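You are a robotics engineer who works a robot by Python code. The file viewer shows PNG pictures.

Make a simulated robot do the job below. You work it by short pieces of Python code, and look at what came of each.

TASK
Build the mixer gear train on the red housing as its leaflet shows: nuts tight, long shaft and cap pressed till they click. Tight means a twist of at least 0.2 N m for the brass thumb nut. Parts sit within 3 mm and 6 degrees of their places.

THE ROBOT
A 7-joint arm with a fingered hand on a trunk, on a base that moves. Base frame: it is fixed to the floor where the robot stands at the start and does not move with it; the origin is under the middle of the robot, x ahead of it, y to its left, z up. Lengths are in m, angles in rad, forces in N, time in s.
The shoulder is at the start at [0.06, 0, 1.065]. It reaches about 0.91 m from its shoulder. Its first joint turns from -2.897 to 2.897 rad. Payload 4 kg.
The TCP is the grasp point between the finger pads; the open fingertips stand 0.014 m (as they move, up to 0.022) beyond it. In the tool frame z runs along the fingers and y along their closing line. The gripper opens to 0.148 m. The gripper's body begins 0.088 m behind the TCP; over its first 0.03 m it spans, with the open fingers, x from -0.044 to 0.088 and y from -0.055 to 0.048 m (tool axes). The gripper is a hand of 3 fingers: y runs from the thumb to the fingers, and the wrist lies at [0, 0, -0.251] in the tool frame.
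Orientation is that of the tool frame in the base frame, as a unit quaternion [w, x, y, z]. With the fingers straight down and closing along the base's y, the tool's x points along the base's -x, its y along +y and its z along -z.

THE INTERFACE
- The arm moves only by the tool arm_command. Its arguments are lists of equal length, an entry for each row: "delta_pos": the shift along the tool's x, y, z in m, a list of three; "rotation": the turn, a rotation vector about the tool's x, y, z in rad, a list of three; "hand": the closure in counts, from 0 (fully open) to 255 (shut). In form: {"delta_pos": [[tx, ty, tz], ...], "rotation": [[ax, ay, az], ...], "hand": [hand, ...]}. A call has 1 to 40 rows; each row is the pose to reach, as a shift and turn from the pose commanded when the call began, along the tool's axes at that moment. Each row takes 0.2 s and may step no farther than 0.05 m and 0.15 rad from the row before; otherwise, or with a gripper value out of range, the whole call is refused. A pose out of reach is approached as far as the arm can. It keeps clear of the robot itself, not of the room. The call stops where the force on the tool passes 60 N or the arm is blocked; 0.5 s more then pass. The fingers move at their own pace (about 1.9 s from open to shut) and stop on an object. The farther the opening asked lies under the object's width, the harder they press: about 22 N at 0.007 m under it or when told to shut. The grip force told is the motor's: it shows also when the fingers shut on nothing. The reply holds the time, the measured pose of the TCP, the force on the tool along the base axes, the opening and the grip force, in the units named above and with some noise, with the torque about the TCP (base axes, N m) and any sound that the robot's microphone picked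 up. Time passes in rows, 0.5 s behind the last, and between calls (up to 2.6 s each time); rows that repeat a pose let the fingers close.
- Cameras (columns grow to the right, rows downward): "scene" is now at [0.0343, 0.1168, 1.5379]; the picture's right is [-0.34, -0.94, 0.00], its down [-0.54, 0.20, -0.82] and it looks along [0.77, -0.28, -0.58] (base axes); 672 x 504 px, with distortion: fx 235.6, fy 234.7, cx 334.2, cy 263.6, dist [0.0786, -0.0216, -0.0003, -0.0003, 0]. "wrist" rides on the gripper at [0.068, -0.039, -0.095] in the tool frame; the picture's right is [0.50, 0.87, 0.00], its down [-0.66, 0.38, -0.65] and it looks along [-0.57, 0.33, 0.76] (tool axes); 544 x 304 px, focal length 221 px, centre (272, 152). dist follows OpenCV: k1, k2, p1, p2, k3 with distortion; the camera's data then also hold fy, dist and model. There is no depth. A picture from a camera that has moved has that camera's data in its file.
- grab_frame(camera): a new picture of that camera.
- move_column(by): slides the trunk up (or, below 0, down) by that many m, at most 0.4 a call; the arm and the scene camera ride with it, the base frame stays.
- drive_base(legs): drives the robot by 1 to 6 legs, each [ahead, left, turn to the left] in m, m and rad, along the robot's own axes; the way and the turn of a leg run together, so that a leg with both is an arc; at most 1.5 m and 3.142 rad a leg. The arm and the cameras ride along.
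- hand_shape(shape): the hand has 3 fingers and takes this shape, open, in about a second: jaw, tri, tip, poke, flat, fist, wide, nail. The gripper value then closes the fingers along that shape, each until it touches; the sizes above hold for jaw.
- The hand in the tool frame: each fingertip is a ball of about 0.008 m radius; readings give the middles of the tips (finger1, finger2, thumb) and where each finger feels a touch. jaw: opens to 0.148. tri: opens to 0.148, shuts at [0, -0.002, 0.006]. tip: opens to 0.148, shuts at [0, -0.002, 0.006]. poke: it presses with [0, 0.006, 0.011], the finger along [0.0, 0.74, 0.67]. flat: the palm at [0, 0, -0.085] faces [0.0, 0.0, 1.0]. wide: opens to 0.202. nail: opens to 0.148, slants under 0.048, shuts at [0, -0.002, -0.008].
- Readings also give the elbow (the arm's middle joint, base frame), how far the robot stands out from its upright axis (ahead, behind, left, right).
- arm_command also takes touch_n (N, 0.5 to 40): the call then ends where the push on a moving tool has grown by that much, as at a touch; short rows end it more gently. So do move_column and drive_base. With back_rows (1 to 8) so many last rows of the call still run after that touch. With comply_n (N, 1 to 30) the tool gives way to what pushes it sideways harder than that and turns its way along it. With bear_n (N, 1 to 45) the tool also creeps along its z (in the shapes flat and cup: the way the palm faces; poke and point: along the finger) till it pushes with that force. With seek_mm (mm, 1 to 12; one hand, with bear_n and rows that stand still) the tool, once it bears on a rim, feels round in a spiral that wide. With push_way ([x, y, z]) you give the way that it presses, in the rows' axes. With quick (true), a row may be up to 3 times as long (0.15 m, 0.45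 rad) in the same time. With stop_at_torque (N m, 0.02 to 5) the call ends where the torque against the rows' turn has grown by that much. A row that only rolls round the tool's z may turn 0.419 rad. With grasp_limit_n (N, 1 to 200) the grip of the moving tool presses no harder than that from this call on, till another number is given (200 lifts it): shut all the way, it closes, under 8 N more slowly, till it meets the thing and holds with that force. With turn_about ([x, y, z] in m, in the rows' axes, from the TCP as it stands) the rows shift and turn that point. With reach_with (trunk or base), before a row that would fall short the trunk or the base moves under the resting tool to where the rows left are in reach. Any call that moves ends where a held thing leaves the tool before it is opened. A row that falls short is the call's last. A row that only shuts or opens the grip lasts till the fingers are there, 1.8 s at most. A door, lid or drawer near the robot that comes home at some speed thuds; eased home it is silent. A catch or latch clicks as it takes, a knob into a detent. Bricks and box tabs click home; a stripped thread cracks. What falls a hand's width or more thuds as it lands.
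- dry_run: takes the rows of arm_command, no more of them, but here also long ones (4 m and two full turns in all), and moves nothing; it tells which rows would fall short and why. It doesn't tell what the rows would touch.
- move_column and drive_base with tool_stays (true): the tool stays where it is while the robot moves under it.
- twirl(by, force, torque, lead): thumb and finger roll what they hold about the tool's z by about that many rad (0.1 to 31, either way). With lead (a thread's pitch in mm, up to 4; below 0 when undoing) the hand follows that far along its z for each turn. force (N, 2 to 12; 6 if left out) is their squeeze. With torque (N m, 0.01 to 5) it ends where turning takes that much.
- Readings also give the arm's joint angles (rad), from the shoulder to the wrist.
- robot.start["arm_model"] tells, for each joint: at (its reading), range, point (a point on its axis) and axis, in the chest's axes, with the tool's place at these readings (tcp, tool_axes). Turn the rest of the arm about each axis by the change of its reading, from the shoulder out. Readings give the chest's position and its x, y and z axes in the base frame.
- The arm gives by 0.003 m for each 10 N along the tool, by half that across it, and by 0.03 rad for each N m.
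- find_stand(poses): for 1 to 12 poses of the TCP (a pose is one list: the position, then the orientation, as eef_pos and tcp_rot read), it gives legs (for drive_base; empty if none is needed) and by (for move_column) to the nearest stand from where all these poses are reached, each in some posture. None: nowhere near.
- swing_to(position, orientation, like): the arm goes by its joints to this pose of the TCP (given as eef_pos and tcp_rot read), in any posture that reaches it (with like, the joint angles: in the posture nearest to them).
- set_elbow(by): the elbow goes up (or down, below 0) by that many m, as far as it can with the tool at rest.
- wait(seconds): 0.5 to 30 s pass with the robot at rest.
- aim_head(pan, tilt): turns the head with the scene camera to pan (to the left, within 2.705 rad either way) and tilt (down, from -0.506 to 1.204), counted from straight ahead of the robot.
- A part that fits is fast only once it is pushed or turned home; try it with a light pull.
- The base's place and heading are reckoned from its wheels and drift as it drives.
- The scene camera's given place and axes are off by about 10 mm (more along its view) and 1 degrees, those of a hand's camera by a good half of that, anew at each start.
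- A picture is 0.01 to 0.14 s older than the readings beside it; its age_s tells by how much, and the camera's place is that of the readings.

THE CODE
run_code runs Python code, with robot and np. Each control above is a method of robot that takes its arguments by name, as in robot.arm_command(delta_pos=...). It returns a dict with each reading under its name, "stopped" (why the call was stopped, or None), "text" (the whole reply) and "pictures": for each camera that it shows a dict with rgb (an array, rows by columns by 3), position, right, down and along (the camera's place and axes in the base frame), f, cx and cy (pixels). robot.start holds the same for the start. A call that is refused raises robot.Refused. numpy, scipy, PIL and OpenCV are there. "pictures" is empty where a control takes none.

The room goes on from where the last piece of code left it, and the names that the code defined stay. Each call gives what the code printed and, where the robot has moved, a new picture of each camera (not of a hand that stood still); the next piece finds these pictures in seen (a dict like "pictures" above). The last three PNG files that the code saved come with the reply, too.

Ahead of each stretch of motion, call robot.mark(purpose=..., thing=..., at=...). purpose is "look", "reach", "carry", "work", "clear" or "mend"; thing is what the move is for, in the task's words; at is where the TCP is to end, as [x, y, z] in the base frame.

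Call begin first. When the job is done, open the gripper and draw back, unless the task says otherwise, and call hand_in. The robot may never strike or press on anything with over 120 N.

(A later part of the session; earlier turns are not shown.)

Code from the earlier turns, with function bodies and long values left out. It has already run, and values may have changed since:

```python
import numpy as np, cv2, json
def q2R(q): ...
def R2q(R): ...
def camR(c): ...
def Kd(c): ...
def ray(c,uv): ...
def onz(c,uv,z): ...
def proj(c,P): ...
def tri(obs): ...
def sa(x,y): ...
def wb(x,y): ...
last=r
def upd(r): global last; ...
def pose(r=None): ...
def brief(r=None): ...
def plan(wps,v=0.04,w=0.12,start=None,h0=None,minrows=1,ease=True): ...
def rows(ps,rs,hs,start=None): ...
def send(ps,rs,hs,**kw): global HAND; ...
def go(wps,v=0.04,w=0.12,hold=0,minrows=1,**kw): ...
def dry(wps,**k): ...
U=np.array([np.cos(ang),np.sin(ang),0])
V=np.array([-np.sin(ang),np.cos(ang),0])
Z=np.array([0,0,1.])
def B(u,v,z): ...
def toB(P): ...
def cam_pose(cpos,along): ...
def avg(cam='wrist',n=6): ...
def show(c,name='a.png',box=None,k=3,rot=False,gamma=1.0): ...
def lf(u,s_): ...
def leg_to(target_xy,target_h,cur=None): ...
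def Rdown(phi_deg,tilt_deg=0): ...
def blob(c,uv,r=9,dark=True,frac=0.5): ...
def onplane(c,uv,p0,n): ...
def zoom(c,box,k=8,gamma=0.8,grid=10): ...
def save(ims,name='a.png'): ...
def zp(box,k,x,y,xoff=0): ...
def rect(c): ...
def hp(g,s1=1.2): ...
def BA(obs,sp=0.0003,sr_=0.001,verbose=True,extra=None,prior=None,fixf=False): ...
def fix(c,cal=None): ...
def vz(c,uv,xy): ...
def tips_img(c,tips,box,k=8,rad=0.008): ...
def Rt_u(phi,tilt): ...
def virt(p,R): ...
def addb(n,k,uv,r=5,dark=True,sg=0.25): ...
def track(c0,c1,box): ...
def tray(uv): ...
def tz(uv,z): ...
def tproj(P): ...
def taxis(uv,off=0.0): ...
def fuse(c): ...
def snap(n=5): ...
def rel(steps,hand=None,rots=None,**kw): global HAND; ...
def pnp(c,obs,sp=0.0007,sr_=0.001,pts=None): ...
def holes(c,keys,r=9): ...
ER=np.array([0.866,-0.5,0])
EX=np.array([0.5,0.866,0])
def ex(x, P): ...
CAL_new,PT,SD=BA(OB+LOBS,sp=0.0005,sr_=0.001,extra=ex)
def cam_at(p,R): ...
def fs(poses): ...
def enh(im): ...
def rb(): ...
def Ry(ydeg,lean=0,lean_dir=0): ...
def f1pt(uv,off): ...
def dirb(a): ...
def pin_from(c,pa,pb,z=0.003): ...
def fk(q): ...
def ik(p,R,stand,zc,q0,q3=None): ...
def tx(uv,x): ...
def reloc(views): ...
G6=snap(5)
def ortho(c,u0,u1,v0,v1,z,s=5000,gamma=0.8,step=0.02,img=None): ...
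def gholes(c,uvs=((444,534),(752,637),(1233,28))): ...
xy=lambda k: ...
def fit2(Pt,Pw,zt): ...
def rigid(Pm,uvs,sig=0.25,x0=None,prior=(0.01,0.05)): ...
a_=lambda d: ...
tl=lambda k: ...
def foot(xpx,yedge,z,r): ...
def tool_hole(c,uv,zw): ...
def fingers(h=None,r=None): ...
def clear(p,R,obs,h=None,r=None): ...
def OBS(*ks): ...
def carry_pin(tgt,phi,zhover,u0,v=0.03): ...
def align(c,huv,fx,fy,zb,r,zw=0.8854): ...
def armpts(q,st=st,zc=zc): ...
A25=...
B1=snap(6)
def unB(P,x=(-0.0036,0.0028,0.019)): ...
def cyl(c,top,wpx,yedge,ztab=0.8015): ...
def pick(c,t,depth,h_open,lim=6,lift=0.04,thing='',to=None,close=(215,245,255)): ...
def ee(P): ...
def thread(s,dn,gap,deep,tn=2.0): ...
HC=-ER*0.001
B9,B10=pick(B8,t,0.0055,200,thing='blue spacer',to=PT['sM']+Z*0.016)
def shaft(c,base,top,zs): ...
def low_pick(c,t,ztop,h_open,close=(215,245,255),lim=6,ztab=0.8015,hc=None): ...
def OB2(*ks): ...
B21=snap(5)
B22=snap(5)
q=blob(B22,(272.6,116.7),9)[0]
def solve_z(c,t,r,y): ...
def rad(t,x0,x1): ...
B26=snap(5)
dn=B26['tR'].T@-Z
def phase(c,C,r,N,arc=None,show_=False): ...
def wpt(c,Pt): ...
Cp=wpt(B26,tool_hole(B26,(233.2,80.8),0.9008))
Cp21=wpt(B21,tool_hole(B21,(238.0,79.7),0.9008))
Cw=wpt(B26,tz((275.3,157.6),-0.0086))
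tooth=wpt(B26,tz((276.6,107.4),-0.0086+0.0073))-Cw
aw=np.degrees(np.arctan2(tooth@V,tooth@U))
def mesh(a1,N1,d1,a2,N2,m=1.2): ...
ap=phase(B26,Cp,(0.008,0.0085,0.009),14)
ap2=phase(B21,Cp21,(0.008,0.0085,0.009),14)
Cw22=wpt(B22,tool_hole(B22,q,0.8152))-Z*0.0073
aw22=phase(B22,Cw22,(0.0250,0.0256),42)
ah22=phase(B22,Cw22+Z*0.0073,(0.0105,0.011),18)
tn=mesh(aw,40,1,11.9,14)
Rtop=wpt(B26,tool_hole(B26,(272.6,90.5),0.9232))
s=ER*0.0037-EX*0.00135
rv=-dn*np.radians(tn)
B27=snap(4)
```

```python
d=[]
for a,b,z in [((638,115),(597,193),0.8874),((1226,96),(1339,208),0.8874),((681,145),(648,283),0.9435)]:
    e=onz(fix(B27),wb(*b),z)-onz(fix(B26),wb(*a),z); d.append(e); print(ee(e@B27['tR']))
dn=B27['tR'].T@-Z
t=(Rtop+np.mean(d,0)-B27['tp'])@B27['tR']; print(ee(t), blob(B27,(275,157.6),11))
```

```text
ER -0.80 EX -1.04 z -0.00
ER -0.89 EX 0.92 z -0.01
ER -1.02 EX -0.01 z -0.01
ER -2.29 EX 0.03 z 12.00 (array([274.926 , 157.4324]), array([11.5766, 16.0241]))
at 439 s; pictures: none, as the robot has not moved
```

```python
s=-ER*0.0009+EX*0.0001; z0=pose()[0][2]
ds=[0.002,0.0035,0.005,0.0065,0.008,0.011,0.014,0.018,0.022,0.025,0.027,0.029,0.031,0.033,0.035,0.037]
rel([s+dn*d for d in ds],touch_n=2.2)
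print(z0-pose()[0][2],pose()[0][2])
B28=snap(4); save(zoom(B28,(195,70,355,200),7,0.8),'b.png')
```

```text
t 442.5 pos [0.7105, -0.3835, 0.9007] F [-0.6, 0.3, 1.3] T [0.0, 0.02, -0.03] w 0.0175 gf 4.0 stop stopped in row 16: the force on the tool changed by as much as was asked; the commanded pose now lies on the row's line, as far along as the tool got
   | touch: [[0.0091, 0.0065, -0.0075], [-0.0093, 0.006, -0.0067], [0.0007, -0.0103, -0.0078]]
   | joints allow a turn about the tool's z of: [4.887, -3.142]
   | stopped in row 16: the force on the tool changed by as much as was asked; the commanded pose now lies on the row's line, as far along as the tool got
0.03370000000000006 0.9007
at 442 s; pictures: scene, wrist, b.png
```

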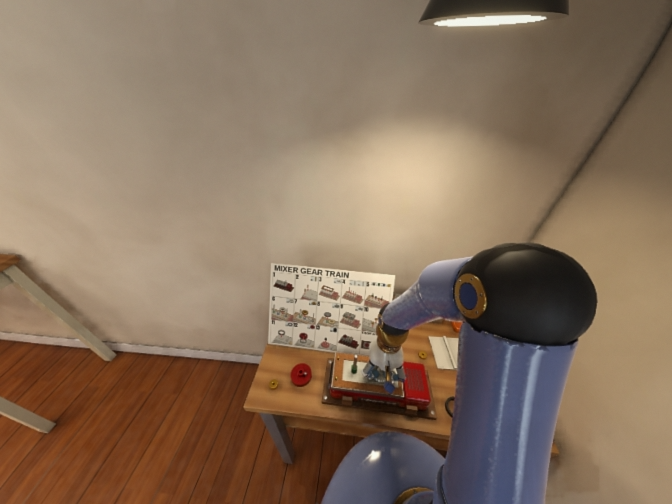

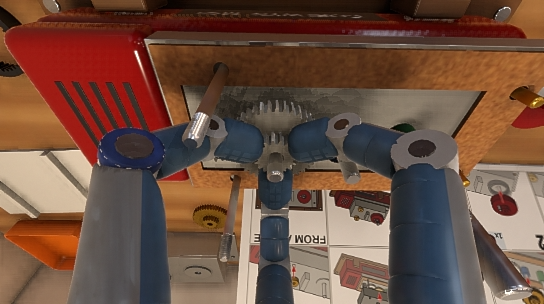

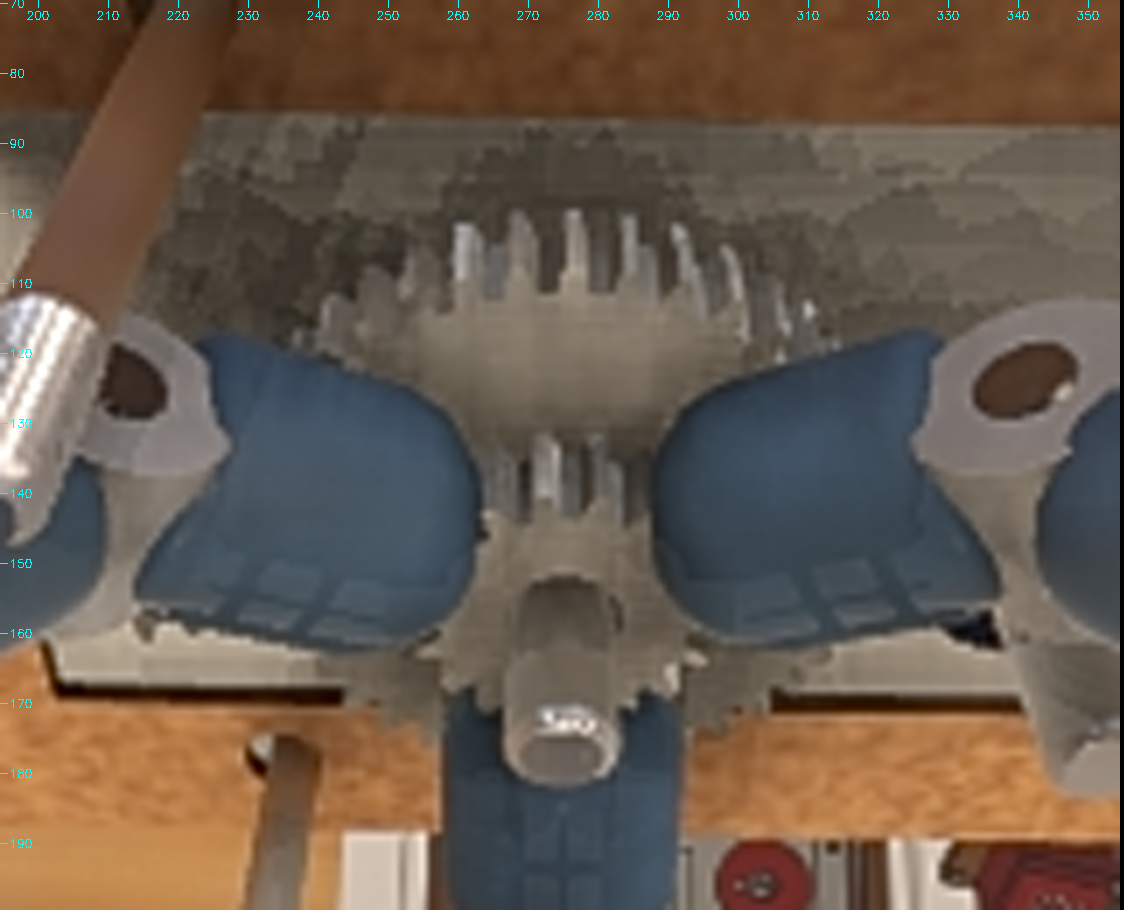

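```python
p0,R0=pose()
robot.mark(purpose='clear',thing='white gear',at=(p0+Z*0.1).tolist())
rel([dn*0,dn*0,-dn*0.006,-dn*0.03,-dn*0.065,-dn*0.1],hand=[218,204,202,202,200,196])
B29=snap(5); show(B29,'a.png',k=3)
S=avg('scene',6); save(zoom(S,(340,230,480,400),6,0.8),'b.png')
print(toB(PT['ltr']),toB(PT['brass']),toB(last['elbow']),last['joint angles'])
```

```text
t 444.8 pos [0.7111, -0.3846, 1.0015] F [-0.9, 0.1, -0.2] T [-0.03, 0.02, -0.01] w 0.0335 gf 0.0 stop None
   | joints allow a turn about the tool's z of: [3.84, -2.094]
[0.4055 0.3373 1.0651] [0.4597 0.3182 0.8182] [ 0.4381 -0.1524  1.4503] [-0.07, 0.091, 0.173, 2.258, -0.023, 0.796, -0.831]
at 445 s; pictures: scene, wrist, a.png, b.png
```

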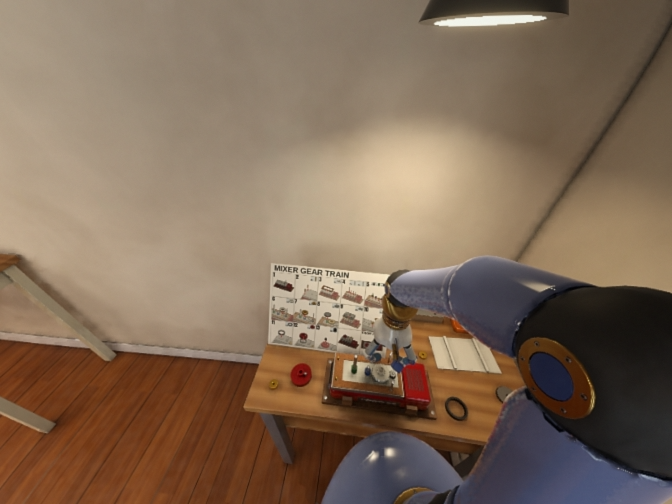

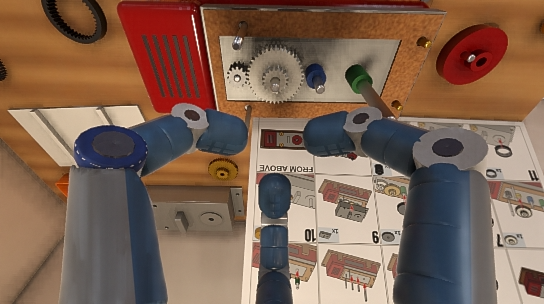

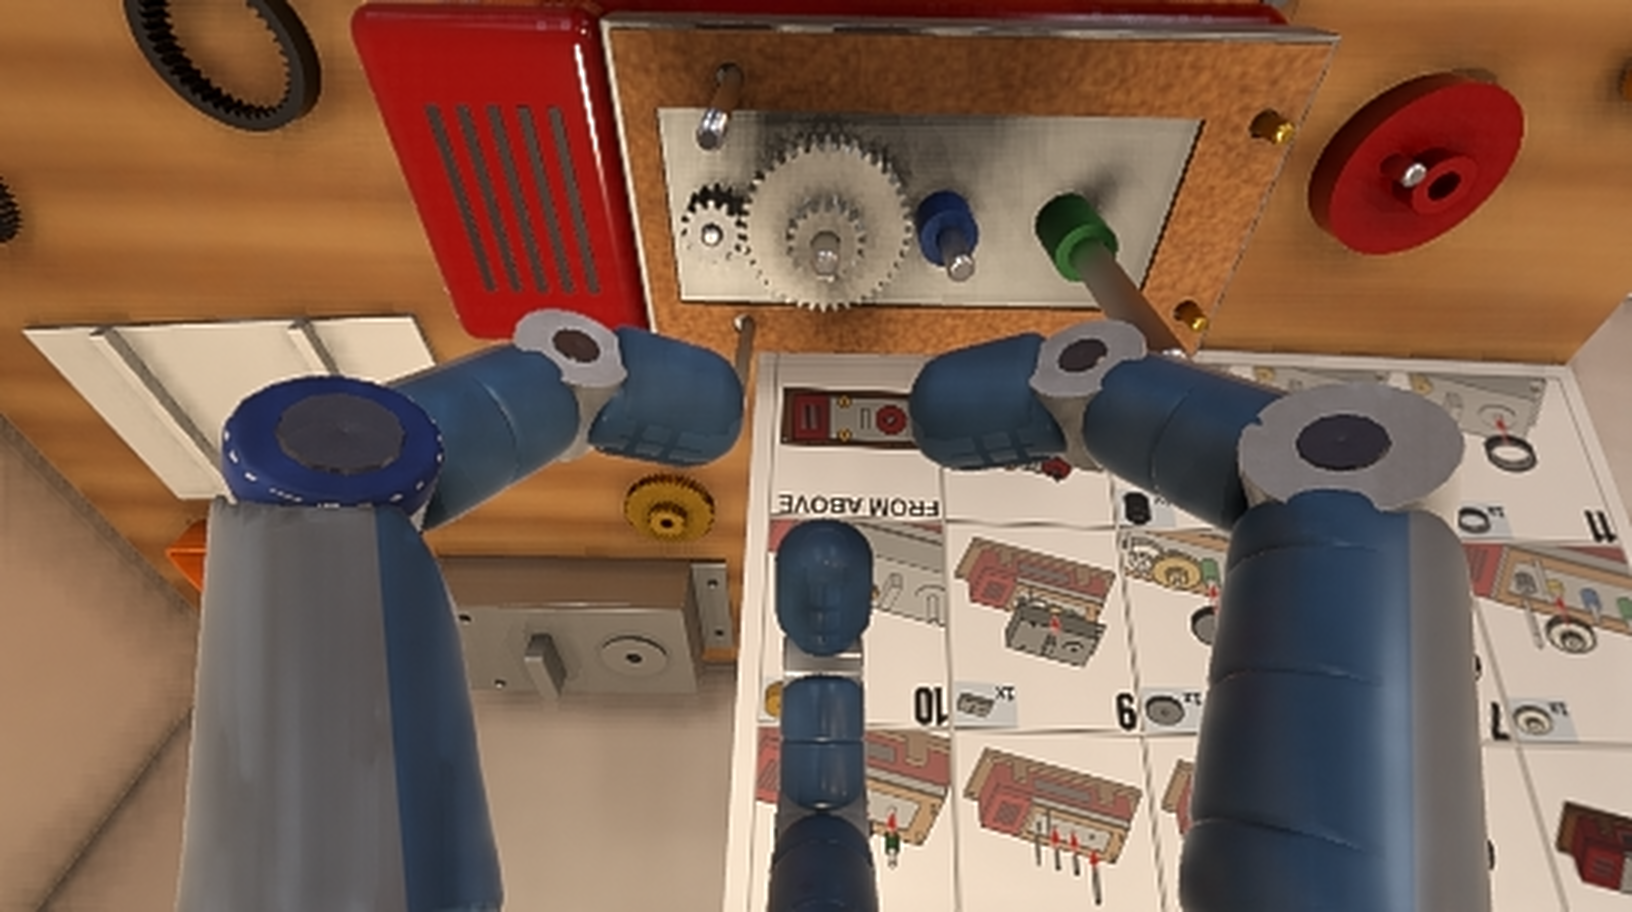

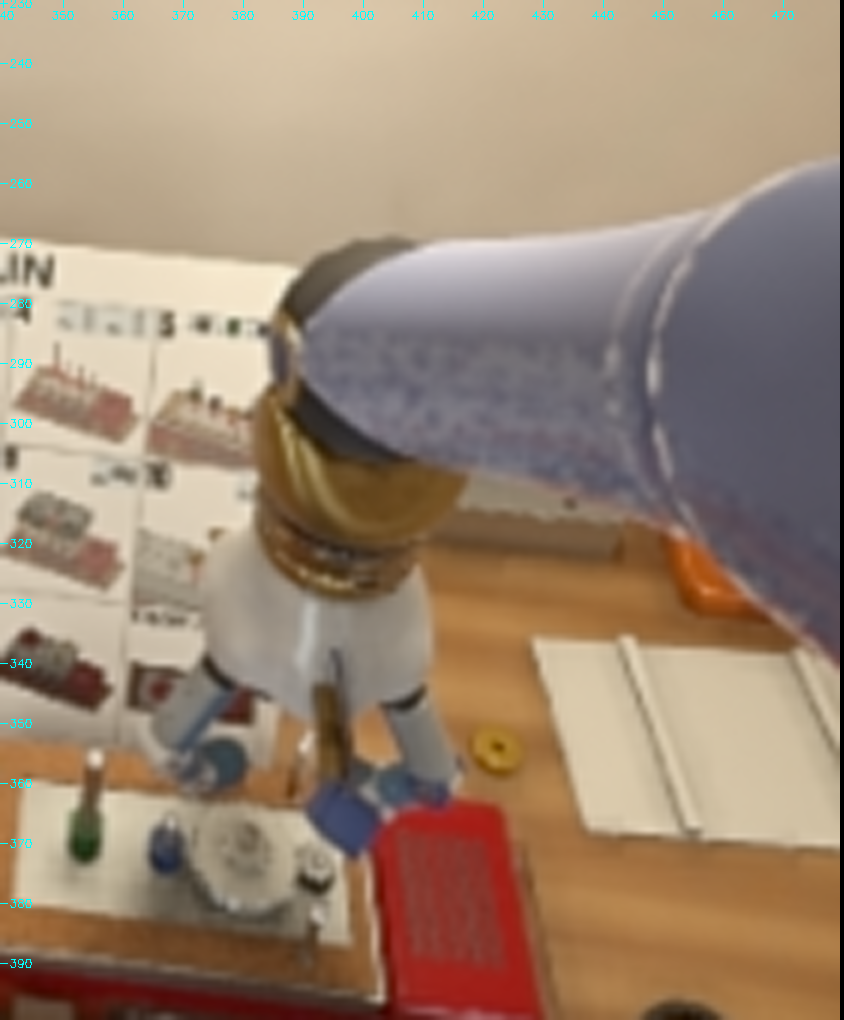

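```python
c=fix(B29)
print('leaflet corner',toB(onz(c,wb(760,353),0.803)))
for (q1,q2) in [((726,900),None)]:
    o,v=ray(c,wb(*q1)); 
    for t_ in np.arange(0.2,0.36,0.02): 
        P=toB(o+v*t_); print(P.round(3),round(0.203+(P[2]-0.8)*0.505,3))
for n,a,b in [('brass',(665,522),(678,541)),('cvb',(633,658),(651,678)),('cv1',(713,583),(729,598)),('cv2',(720,633),(738,648)),('h_back',(500,683),(517,706))]:
    P,e=tri([(c,wb(*a)),(fix(B26),wb(*b))]); print(n,toB(P),e)
for n,a,z in [('body front-left top',(683,608),0.845),('body front-left bottom',(691,561),0.801),('flange corner',(726,563),0.806),('brass',(665,522),0.818)]: print(n,toB(onz(c,wb(*a),z)))
P,e=tri([(c,wb(665,522)),(fix(B27),wb(643,615)),(fix(G6),wb(525,562)),(fix(A25),wb(1378,358))][:3]);print(toB(P),e)
save([ortho(fix(B10),0.38,0.68,0.24,0.48,0.803,s=4000)],'a.png'); show(G6,'b.png',box=(90,120,270,304),k=5)
```

```text
leaflet corner [0.4028 0.2006 0.803 ]
[0.395 0.207 1.045] 0.327
[0.397 0.227 1.04 ] 0.324
[0.398 0.246 1.035] 0.322
[0.399 0.265 1.03 ] 0.319
[0.401 0.284 1.025] 0.316
[0.402 0.304 1.019] 0.314
[0.403 0.323 1.014] 0.311
[0.405 0.342 1.009] 0.308
brass [0.4672 0.3405 0.7943] [0.0003, 0.0003]
cvb [0.5004 0.467  0.8176] [0.0003, 0.0003]
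cv1 [0.4442 0.4353 0.7684] [0.0007, 0.0007]
cv2 [0.44  0.487 0.779] [0.0009, 0.0009]
h_back [0.5887 0.459  0.8452] [0.0008, 0.0008]
body front-left top [0.4497 0.3643 0.845 ]
body front-left bottom [0.4515 0.3712 0.801 ]
flange corner [0.4268 0.3661 0.806 ]
brass [0.4607 0.3148 0.818 ]
[0.4613 0.3171 0.8161] [0.0002, 0.0001, 0.0002]
at 445 s; pictures: a.png, b.png
```

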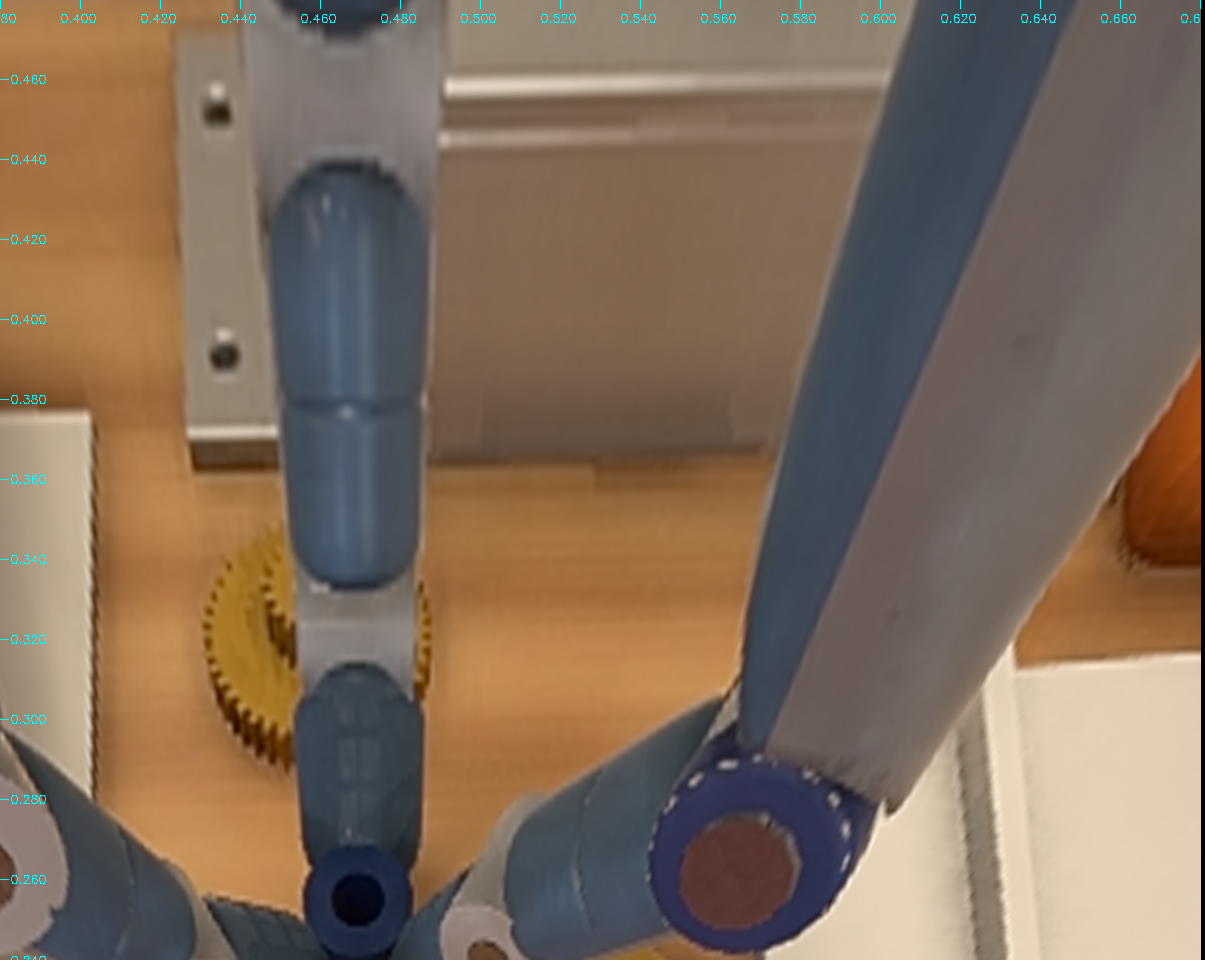

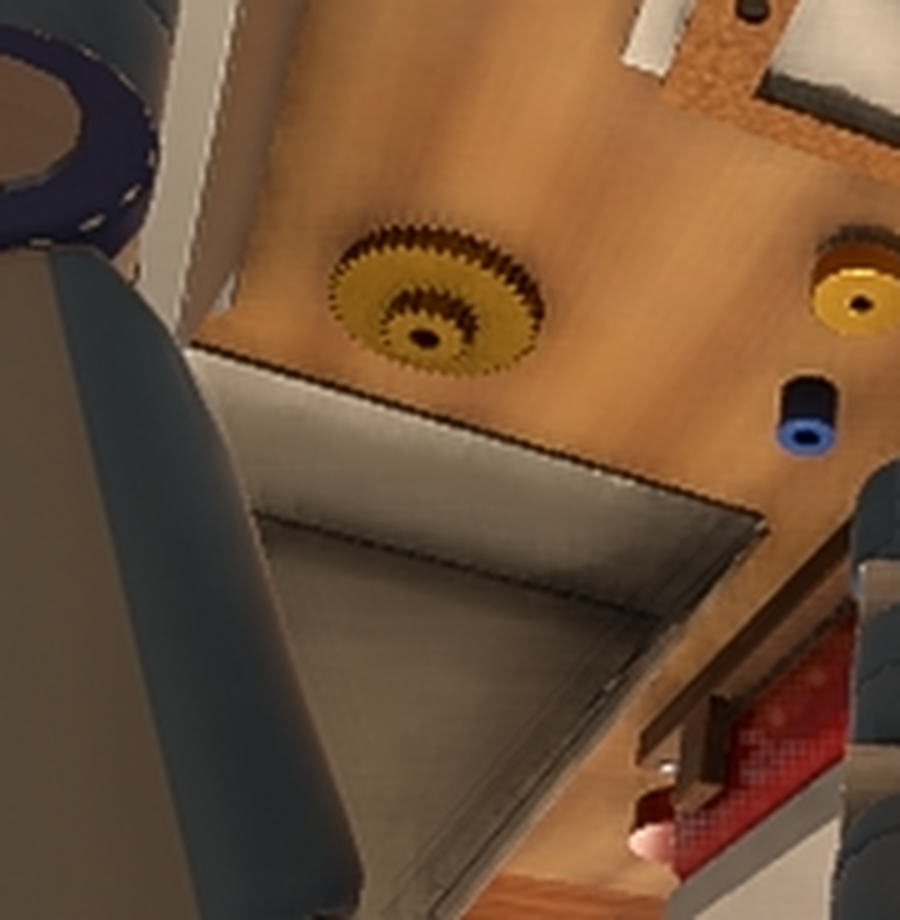

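```python
Pg=B(0.4608,0.317,0.808)
robot.mark(purpose='reach',thing='brass gear',at=Pg.tolist())
wps=[(B(0.46,0.18,0.995),Rdown(105),196),(B(0.482,0.29,0.95),Rdown(124),196),(Pg+Z*0.085+U*0.012,Rdown(126),196),(Pg+Z*0.045+U*0.002,Rdown(126),196)]
d=dry(wps)
if 'every row is in reach' in d['text']:
    go(wps,v=0.035)
    B30=snap(5); save(zoom(B30,(215,45,335,165),8,0.8),'b.png'); print(last['fingertips'],toB(last['elbow']))
```

```text
every row is in reach
fingertips at the last pose, as now bent (base frame): [[0.866, -0.235, 0.86], [0.879, -0.194, 0.86], [0.908, -0.227, 0.86]]
t 447.4 pos [0.8847, -0.2191, 0.8519] F [-0.1, -0.3, -0.1] T [-0.02, -0.02, 0.04] w 0.0335 gf 0.1 stop None
   | joints allow a turn about the tool's z of: [5.411, -1.92]
[[0.0213, 0.0124, -0.0081], [-0.0209, 0.0126, -0.0082], [-0.0004, -0.0248, -0.008]] [0.476  0.0646 1.303 ]
at 447 s; pictures: scene, wrist, b.png
```

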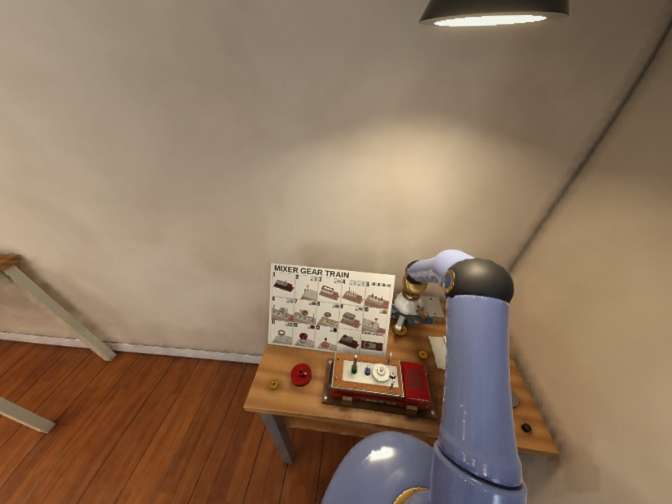

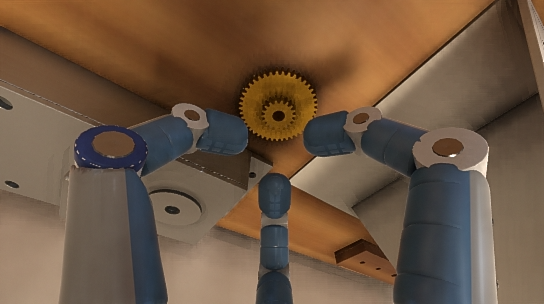

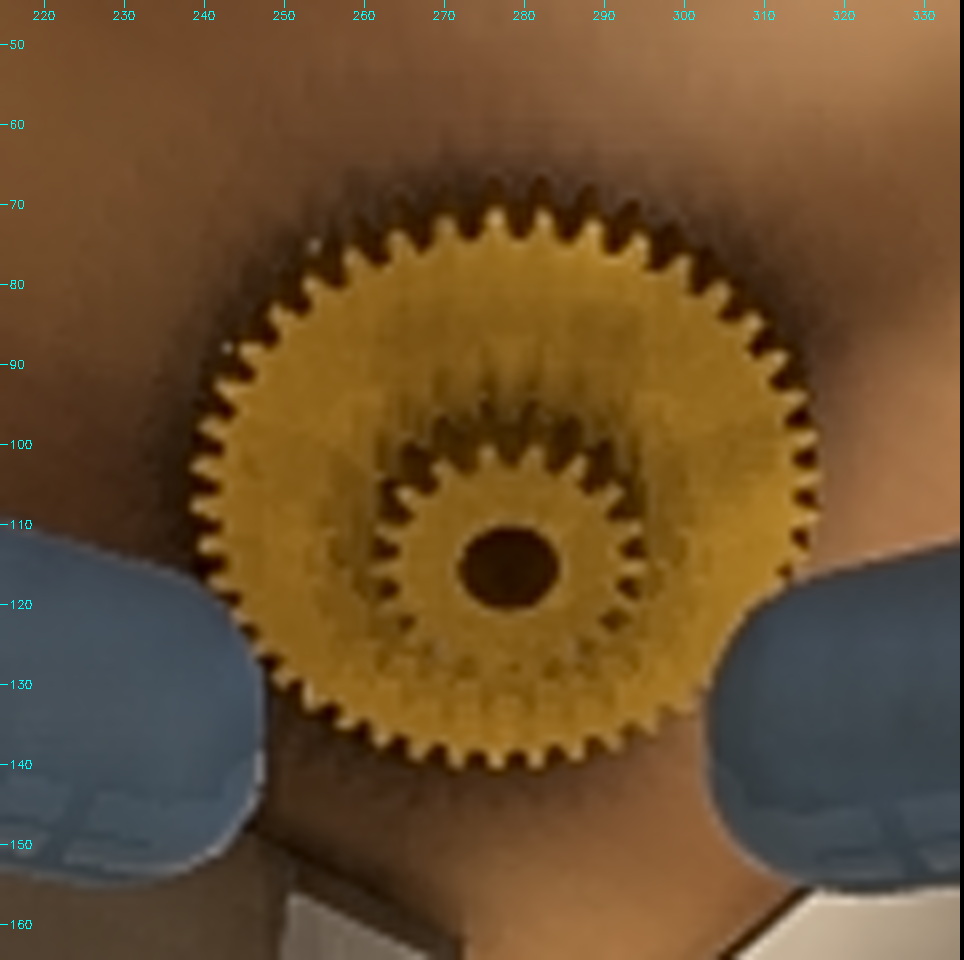

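```python
q=blob(B30,(278.2,115.6),9)[0]; dn=B30['tR'].T@-Z
for zt in (0.816,0.817,0.818):
    t=tool_hole(B30,q,zt); rh=rad(t,261.2,295.3); h1=solve_z(B30,t,rh,94.2)
    rb_=rad(t+dn*0.0095,238.4,317.0); print(zt,ee(t),'rh',round(rh,4),'chk',round(solve_z(B30,t,rh,100.0),4),'hub h',round(h1,4),'rb',round(rb_,4),'disc top',round(solve_z(B30,t,rb_,70.4),4),'bottom',round(solve_z(B30,t,rb_,66.3),4))
Cb=wpt(B30,tool_hole(B30,q,0.817))
ab=phase(B30,Cb-Z*0.0095,(0.0262,0.0268),42); abh=phase(B30,Cb,(0.0105,0.011),18); print(ab,abh)
```

```text
0.816 ER -1.88 EX 2.60 z 35.73 rh 0.0118 chk 0.0001 hub h 0.0085 rb 0.0283 disc top 0.0082 bottom 0.0155
0.817 ER -1.27 EX 2.57 z 34.73 rh 0.0117 chk 0.0001 hub h 0.0084 rb 0.0281 disc top 0.0081 bottom 0.0153
0.818 ER -0.65 EX 2.53 z 33.74 rh 0.0116 chk 0.0001 hub h 0.0083 rb 0.0279 disc top 0.008 bottom 0.0152
power {38: 0.06, 39: 0.06, 40: 0.04, 41: 0.6, 42: 1.0, 43: 0.54, 44: 0.42, 45: 0.07, 46: 0.13}
power {14: 0.07, 15: 0.06, 16: 0.09, 17: 0.34, 18: 1.0, 19: 0.16, 20: 0.17, 21: 0.04, 22: 0.03}
1.0171722271119525 -2.854215363471398
at 447 s; pictures: none, as the robot has not moved
```

```python
t=tool_hole(B30,q,0.8157); s=t+dn*0.0082-[0,0,0.0005]-HC; sx=s*[1,1,0]; D=s[2]
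rel([sx*0.5+[0,0,0.008],sx+[0,0,0.02],sx+[0,0,0.032],sx+[0,0,D-0.004],sx+[0,0,D-0.001]],hand=196)
rel([[0,0,0]]*3,hand=196,bear_n=3)
print(last['fingertips'])
if last['ft_force'][2]<1.2: rel([[0,0,0]]*3,hand=196,bear_n=3)
rel([[0,0,0]]*3,hand=[255]*3,bear_n=3,grasp_limit_n=5)
B31=snap(3);print(last['fingertips'])
robot.mark(purpose='carry',thing='brass gear',at=(PT['sM']+Z*0.025).tolist())
rel([-dn*0.004,-dn*0.011,-dn*0.019,-dn*0.027],hand=255)
B32=snap(3);print(last['fingertips'])
save([zoom(c_,(220,85,330,190),8,0.7) for c_ in (B31,B32)],'a.png')
```

```text
t 448.7 pos [0.8826, -0.2185, 0.8095] F [0.4, -0.2, 0.5] T [-0.02, 0.03, 0.0] w 0.0335 gf 0.1 stop None
   | joints allow a turn about the tool's z of: [5.411, -1.92]
t 449.6 pos [0.8828, -0.2171, 0.808] F [1.3, -0.5, 2.5] T [0.0, -0.01, -0.01] w 0.0344 gf 0.0 stop None
   | mean force: [0.04, 0.03, 1.34]
   | touch: [-, [-0.019, 0.0077, -0.0003], [-0.0005, -0.0242, 0.0002]]
   | joints allow a turn about the tool's z of: [5.411, -1.92]
[[0.0213, 0.0124, -0.0081], [-0.0209, 0.0126, -0.0082], [-0.0004, -0.0248, -0.008]]
t 450.7 pos [0.8825, -0.2186, 0.809] F [0.6, 0.8, 4.1] T [0.0, 0.03, -0.02] w 0.0161 gf 4.5 stop None
   | mean force: [0.25, 0.25, 3.37]
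   | touch: [[0.0105, 0.0052, -0.0056], [-0.0103, 0.0048, -0.0048], [-0.0003, -0.0123, -0.0038]]
   | joints allow a turn about the tool's z of: [5.411, -1.92]
[[0.0137, 0.0074, -0.0077], [-0.0136, 0.0081, -0.0079], [0.0001, -0.0166, -0.0079]]
t 451.9 pos [0.8818, -0.2181, 0.8342] F [-0.2, 0.1, -1.3] T [0.04, -0.02, 0.05] w 0.0179 gf 4.8 stop None
   | touch: [[0.0096, 0.0038, -0.0094], [-0.0086, 0.0041, -0.0083], [0.0, -0.0114, -0.0082]]
   | joints allow a turn about the tool's z of: [5.411, -1.92]
[[0.0136, 0.0076, -0.009], [-0.0127, 0.0071, -0.0093], [0.0003, -0.0171, -0.0091]]
at 452 s; pictures: scene, wrist, a.png
```

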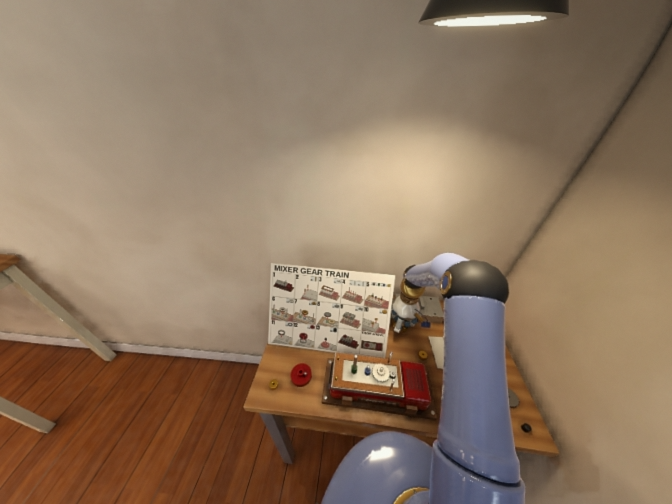

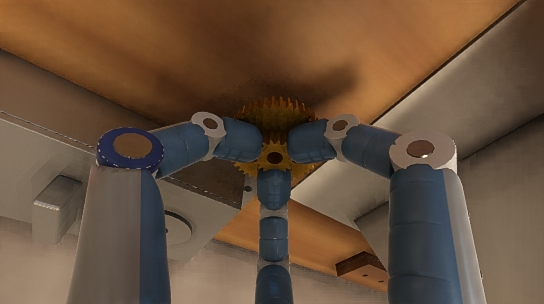

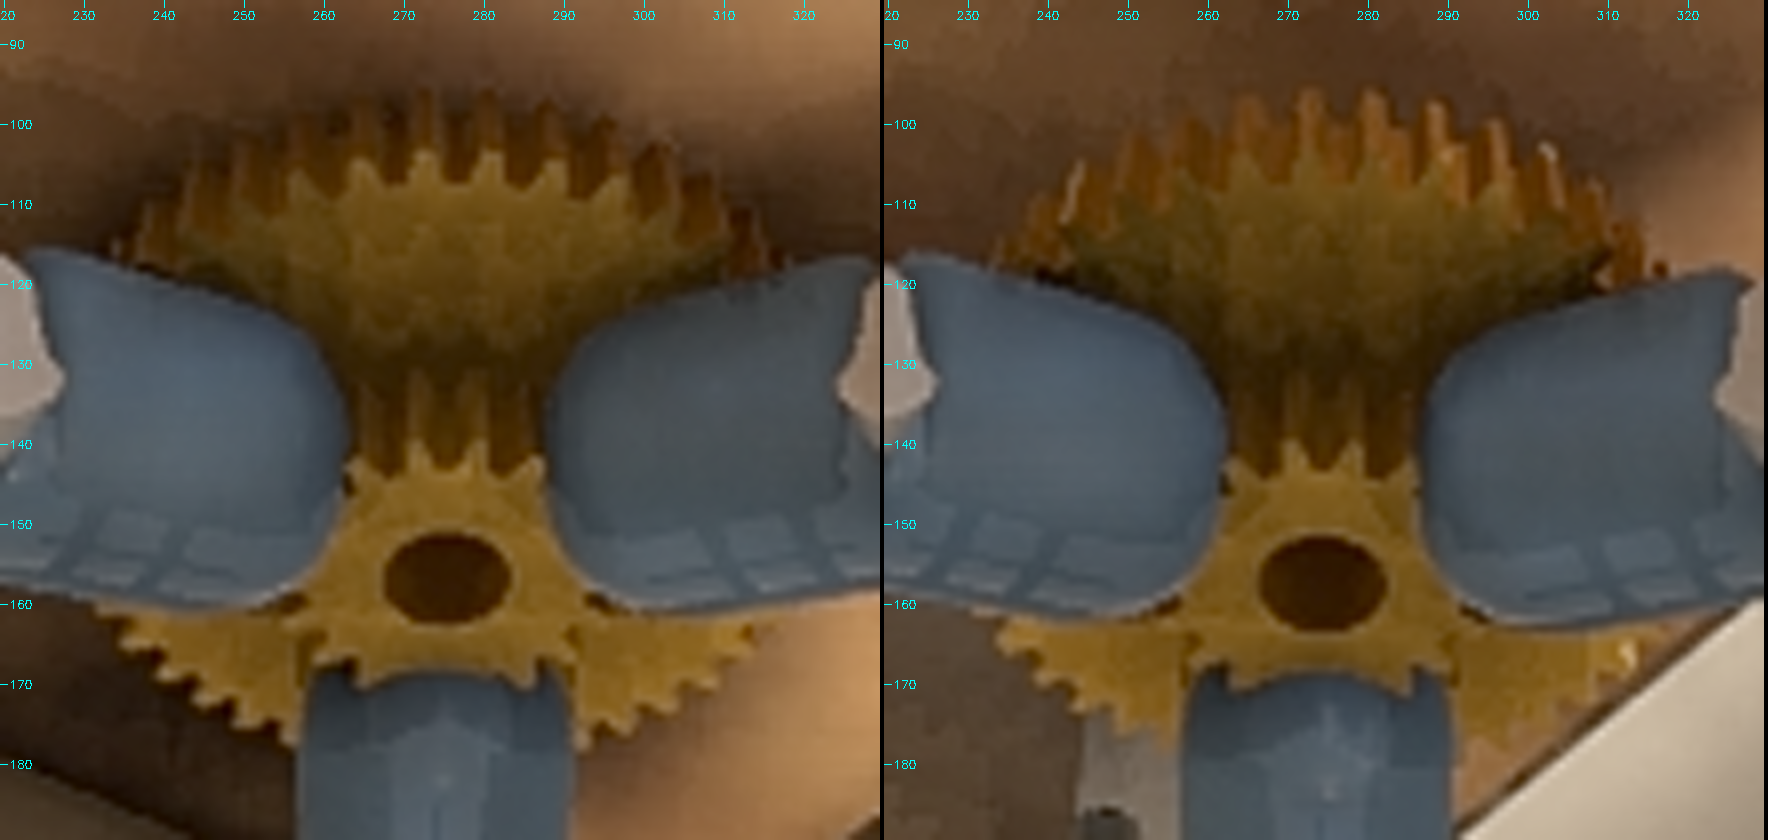

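```python
Ph=PT['sM']*[1,1,0]+Z*0.996
go([(B(0.472,0.312,0.885),Rdown(126),None),(B(0.478,0.27,0.95),Rdown(122),None),(B(0.44,0.17,0.997),Rdown(103),None),(Ph+U*0.025+V*0.012,Rdown(91),None),(Ph,Rdown(90),None)],v=0.03,w=0.1)
B33=snap(5); save(zoom(B33,(195,35,345,175),7,0.8),'b.png');print(last['fingertips'],toB(pose()[0]))
```

```text
t 454.7 pos [0.7613, -0.3571, 0.9969] F [-1.1, -0.7, 0.0] T [-0.03, -0.05, -0.03] w 0.0037 gf 0.0 stop stopped in row 12: the held thing left the tool; the commanded pose is now the measured one
   | joints allow a turn about the tool's z of: [4.189, -2.094]
   | stopped in row 12: the held thing left the tool; the commanded pose is now the measured one
[[0.0081, 0.0044, -0.0082], [-0.0074, 0.0042, -0.0078], [-0.0001, -0.0105, -0.0083]] [0.41   0.1395 0.9969]
at 455 s; pictures: scene, wrist, b.png
```

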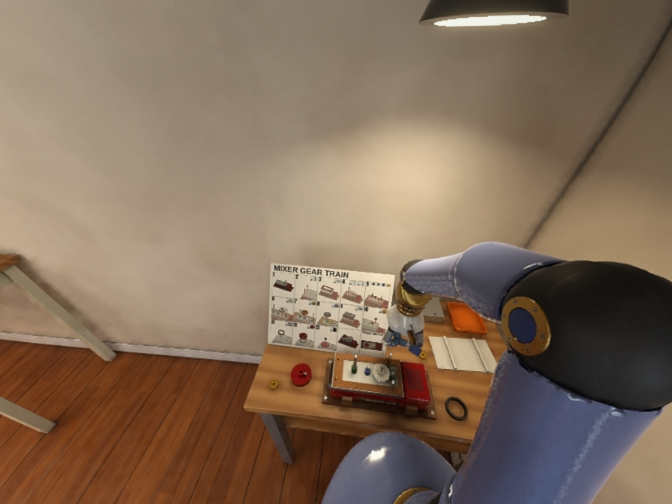

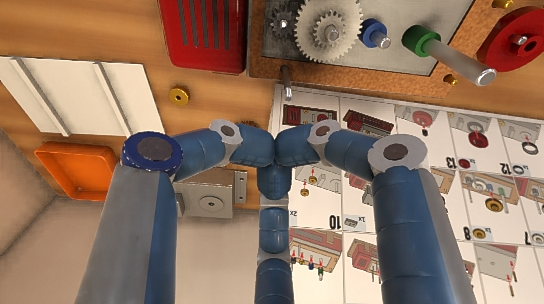

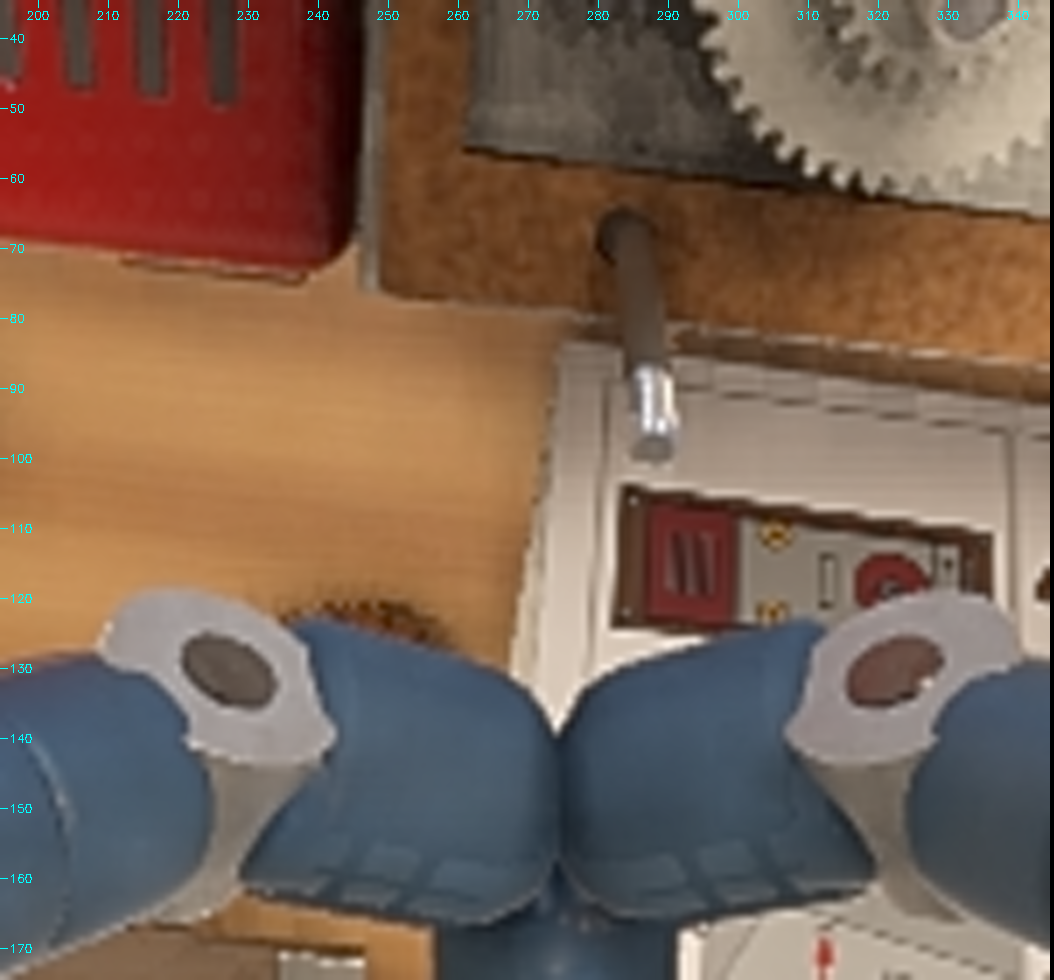

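```python
print(last['text'])
c=fix(B33); print(toB(onz(c,(246,120.5),0.801)))
robot.mark(purpose='mend',thing='brass gear',at=B(0.45,0.28,0.81).tolist())
go([(B(0.455,0.21,0.985),Rdown(110),215),(B(0.475,0.265,0.93),Rdown(122),185)],v=0.03)
B34=snap(5); show(B34,'a.png',k=3)
```

```text
t: 454.7
eef_pos: [0.7613, -0.3571, 0.9969]
tcp_rot: [0.004, -0.36, 0.933, 0.002]
ft_force: [-1.1, -0.7, 0.0]
torque: [-0.03, -0.05, -0.03]
gripper_width: 0.0037
gripper_force: 0.0
shape: nail
fingertips: [[0.0081, 0.0044, -0.0082], [-0.0074, 0.0042, -0.0078], [-0.0001, -0.0105, -0.0083]]
joint angles: [0.024, 0.195, 0.155, 2.14, -0.047, 0.801, -1.023]
elbow: [0.6861, -0.6079, 1.4456]
joints allow a turn about the tool's z of: [4.189, -2.094]
trunk travel left (down, up): [-0.556, 0.034]
robot x, y, heading: [0.617, -0.7558, 1.126]
stands out: [0.483, 0.333, 0.336, 0.327]
chest position: [0.6176, -0.7535, 1.1216]
chest axes: [[0.4291, 0.9032, -0.0001], [-0.9032, 0.4291, -0.0001], [0.0, 0.0001, 1.0]]
head pan, tilt: [0.15, 0.698]
stopped in row 12: the held thing left the tool; the commanded pose is now the measured one
[0.4365 0.2564 0.801 ]
t 456.8 pos [0.8725, -0.2723, 0.9288] F [0.3, -0.1, 0.1] T [0.02, 0.01, -0.01] w 0.038 gf 0.0 stop None
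   | joints allow a turn about the tool's z of: [5.411, -2.094]
at 457 s; pictures: scene, wrist, a.png
```

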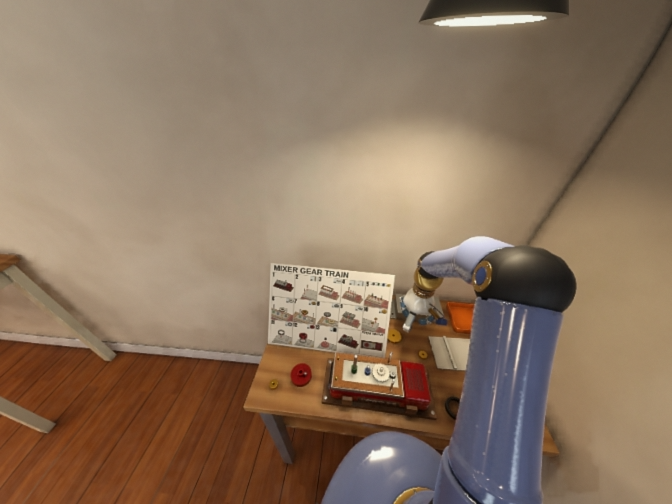

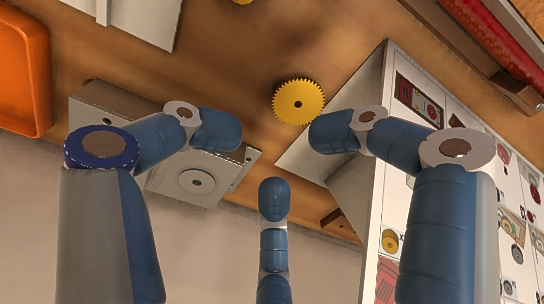

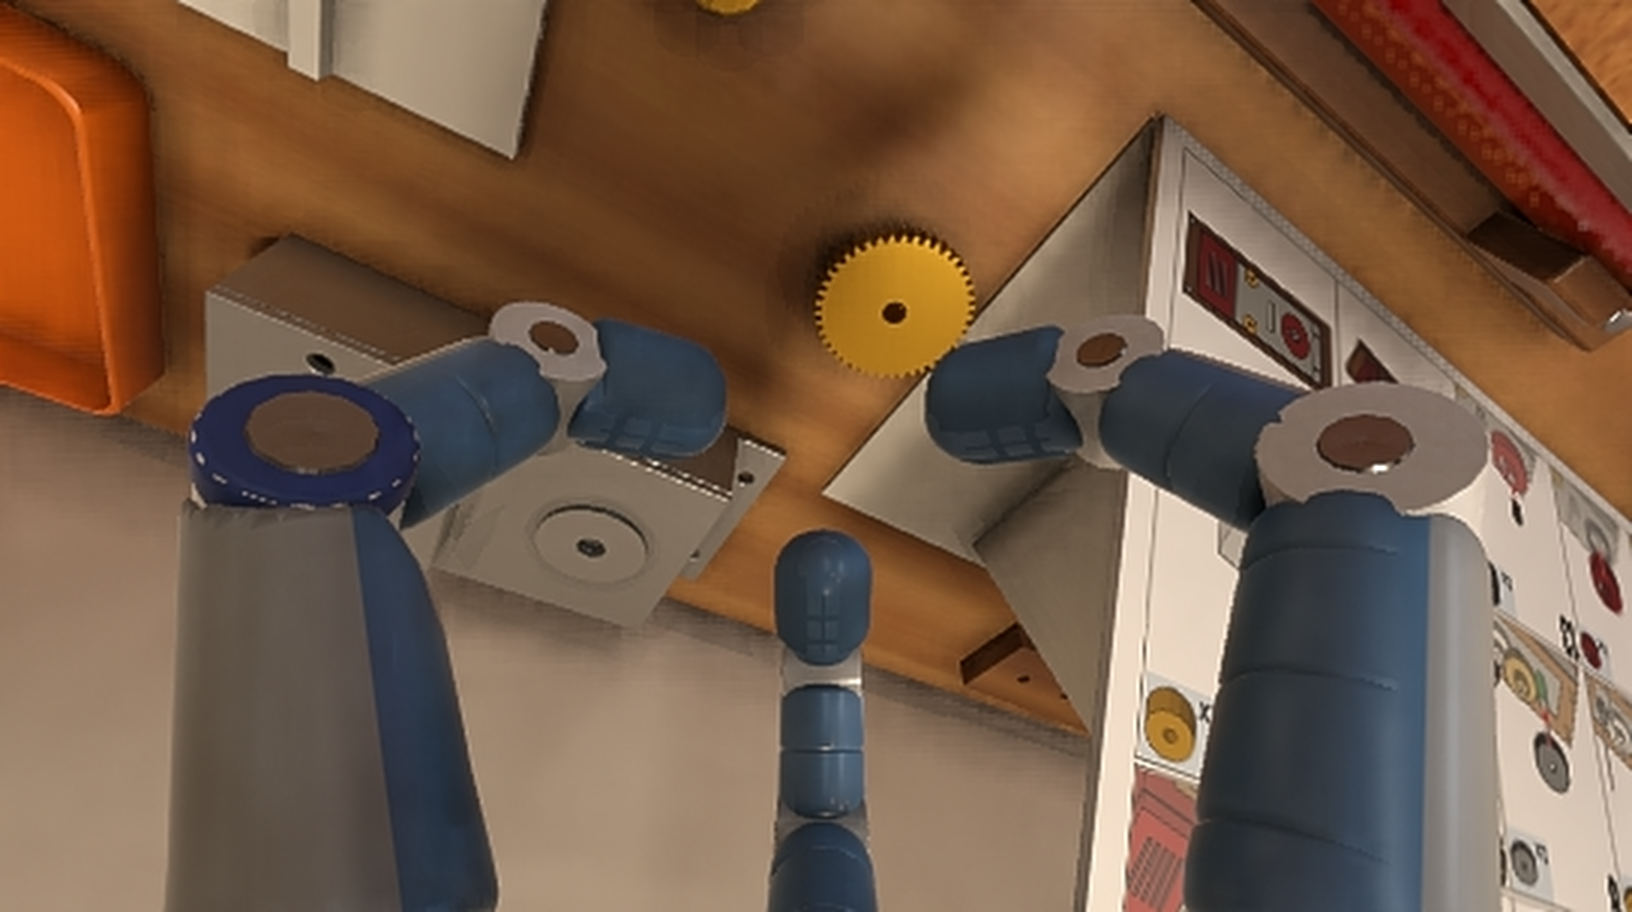

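```python
c=fix(B34); qg=blob(B34,wb(895,313),6)[0]
Gc=onz(c,qg,0.8157); print('gear',toB(Gc))
print('leaflet corner',toB(onz(c,wb(1162,115),0.803)),'base corner',toB(onz(c,wb(822,492),0.803)))
for n,a,z in [('cover bottom right',(290,235),0.80),('cover top right',(206,291),0.845),('cover top left',(728,497),0.845),('flange',(785,452),0.806),('tray corner',(515,158),0.804),('cvb',(591,547),0.847)]: print(n,toB(onz(c,wb(*a),z)))
P,e=tri([(c,wb(728,497)),(fix(B29),wb(683,608))]);print(toB(P),e)
P,e=tri([(c,wb(591,547)),(fix(B29),wb(633,658)),(fix(B1),wb(1041,585)),(fix(B30),(172.3,210))]);print('cvb',toB(P),e)
save(zoom(B34,(260,65,340,135),10,0.8),'a.png')
```

```text
gear [0.4339 0.281  0.8157]
leaflet corner [0.4003 0.1877 0.803 ] base corner [0.4012 0.3791 0.803 ]
cover bottom right [0.6241 0.3757 0.8   ]
cover top right [0.6225 0.3726 0.845 ]
cover top left [0.4524 0.3662 0.845 ]
flange [0.4296 0.3648 0.806 ]
tray corner [0.5641 0.3059 0.804 ]
cvb [0.4869 0.4194 0.847 ]
[0.4508 0.3702 0.8407] [0.0, 0.0]
cvb [0.4871 0.4172 0.8487] [0.0001, 0.0001, 0.0004, 0.0005]
at 457 s; pictures: a.png
```

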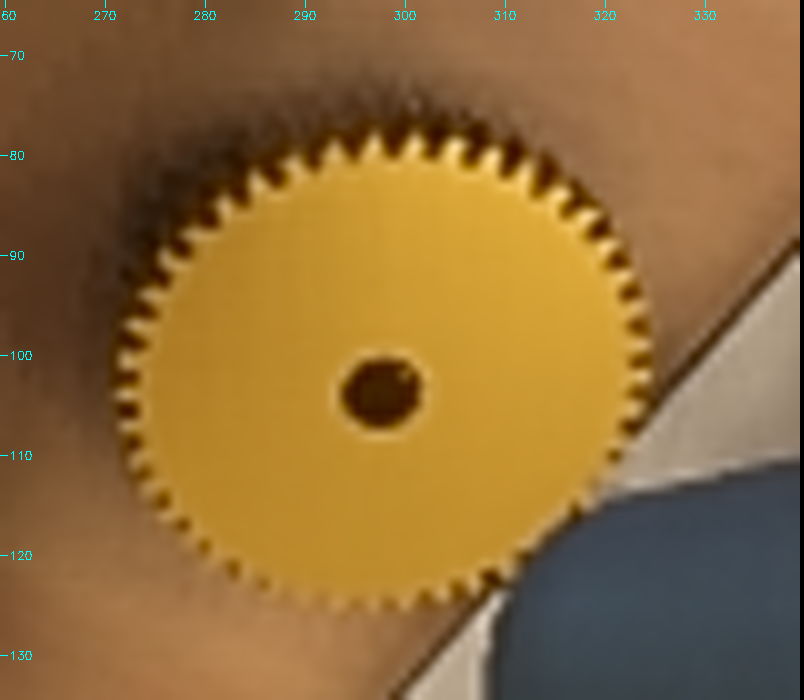

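```python
print('nut2',toB(PT['nut2']),toB(onz(fix(B33),blob(B33,(178,96),4)[0],0.8154)))
wps=[(B(0.515,0.278,0.90),Rdown(155),20),(B(0.512,0.281,0.848),Rdown(180),30),(B(0.49,0.281,0.839),Rdown(180),34),(B(0.467,0.281,0.836),Rdown(180),34)]
d=dry(wps)
if 'every row is in reach' in d['text']:
    brief(upd(robot.hand_shape(shape='tip'))); HAND=0
    go(wps,v=0.022,w=0.12)
    B35=snap(5); show(B35,'a.png',k=3); print(last['fingertips'],toB(pose()[0]))
```

```text
nut2 [0.5311 0.2218 0.8154] [0.5311 0.2223 0.8154]
every row is in reach
fingertips at the last pose, as now bent (base frame): [[0.877, -0.28, 0.844], [0.849, -0.241, 0.844], [0.897, -0.237, 0.844]]
t 457.7 pos [0.8726, -0.2724, 0.929] F [-0.1, 0.3, -0.4] T [0.0, 0.01, -0.03] w 0.1377 gf 0.0 stop None
t 460.6 pos [0.8738, -0.2523, 0.8357] F [-1.1, -0.2, 0.0] T [0.02, 0.0, 0.01] w 0.1277 gf 0.1 stop None
   | joints allow a turn about the tool's z of: [6.283, -1.047]
[[0.0631, 0.0355, 0.006], [-0.0615, 0.0361, 0.006], [-0.0002, -0.0715, 0.0059]] [0.4669 0.2823 0.8357]
at 461 s; pictures: scene, wrist, a.png
```

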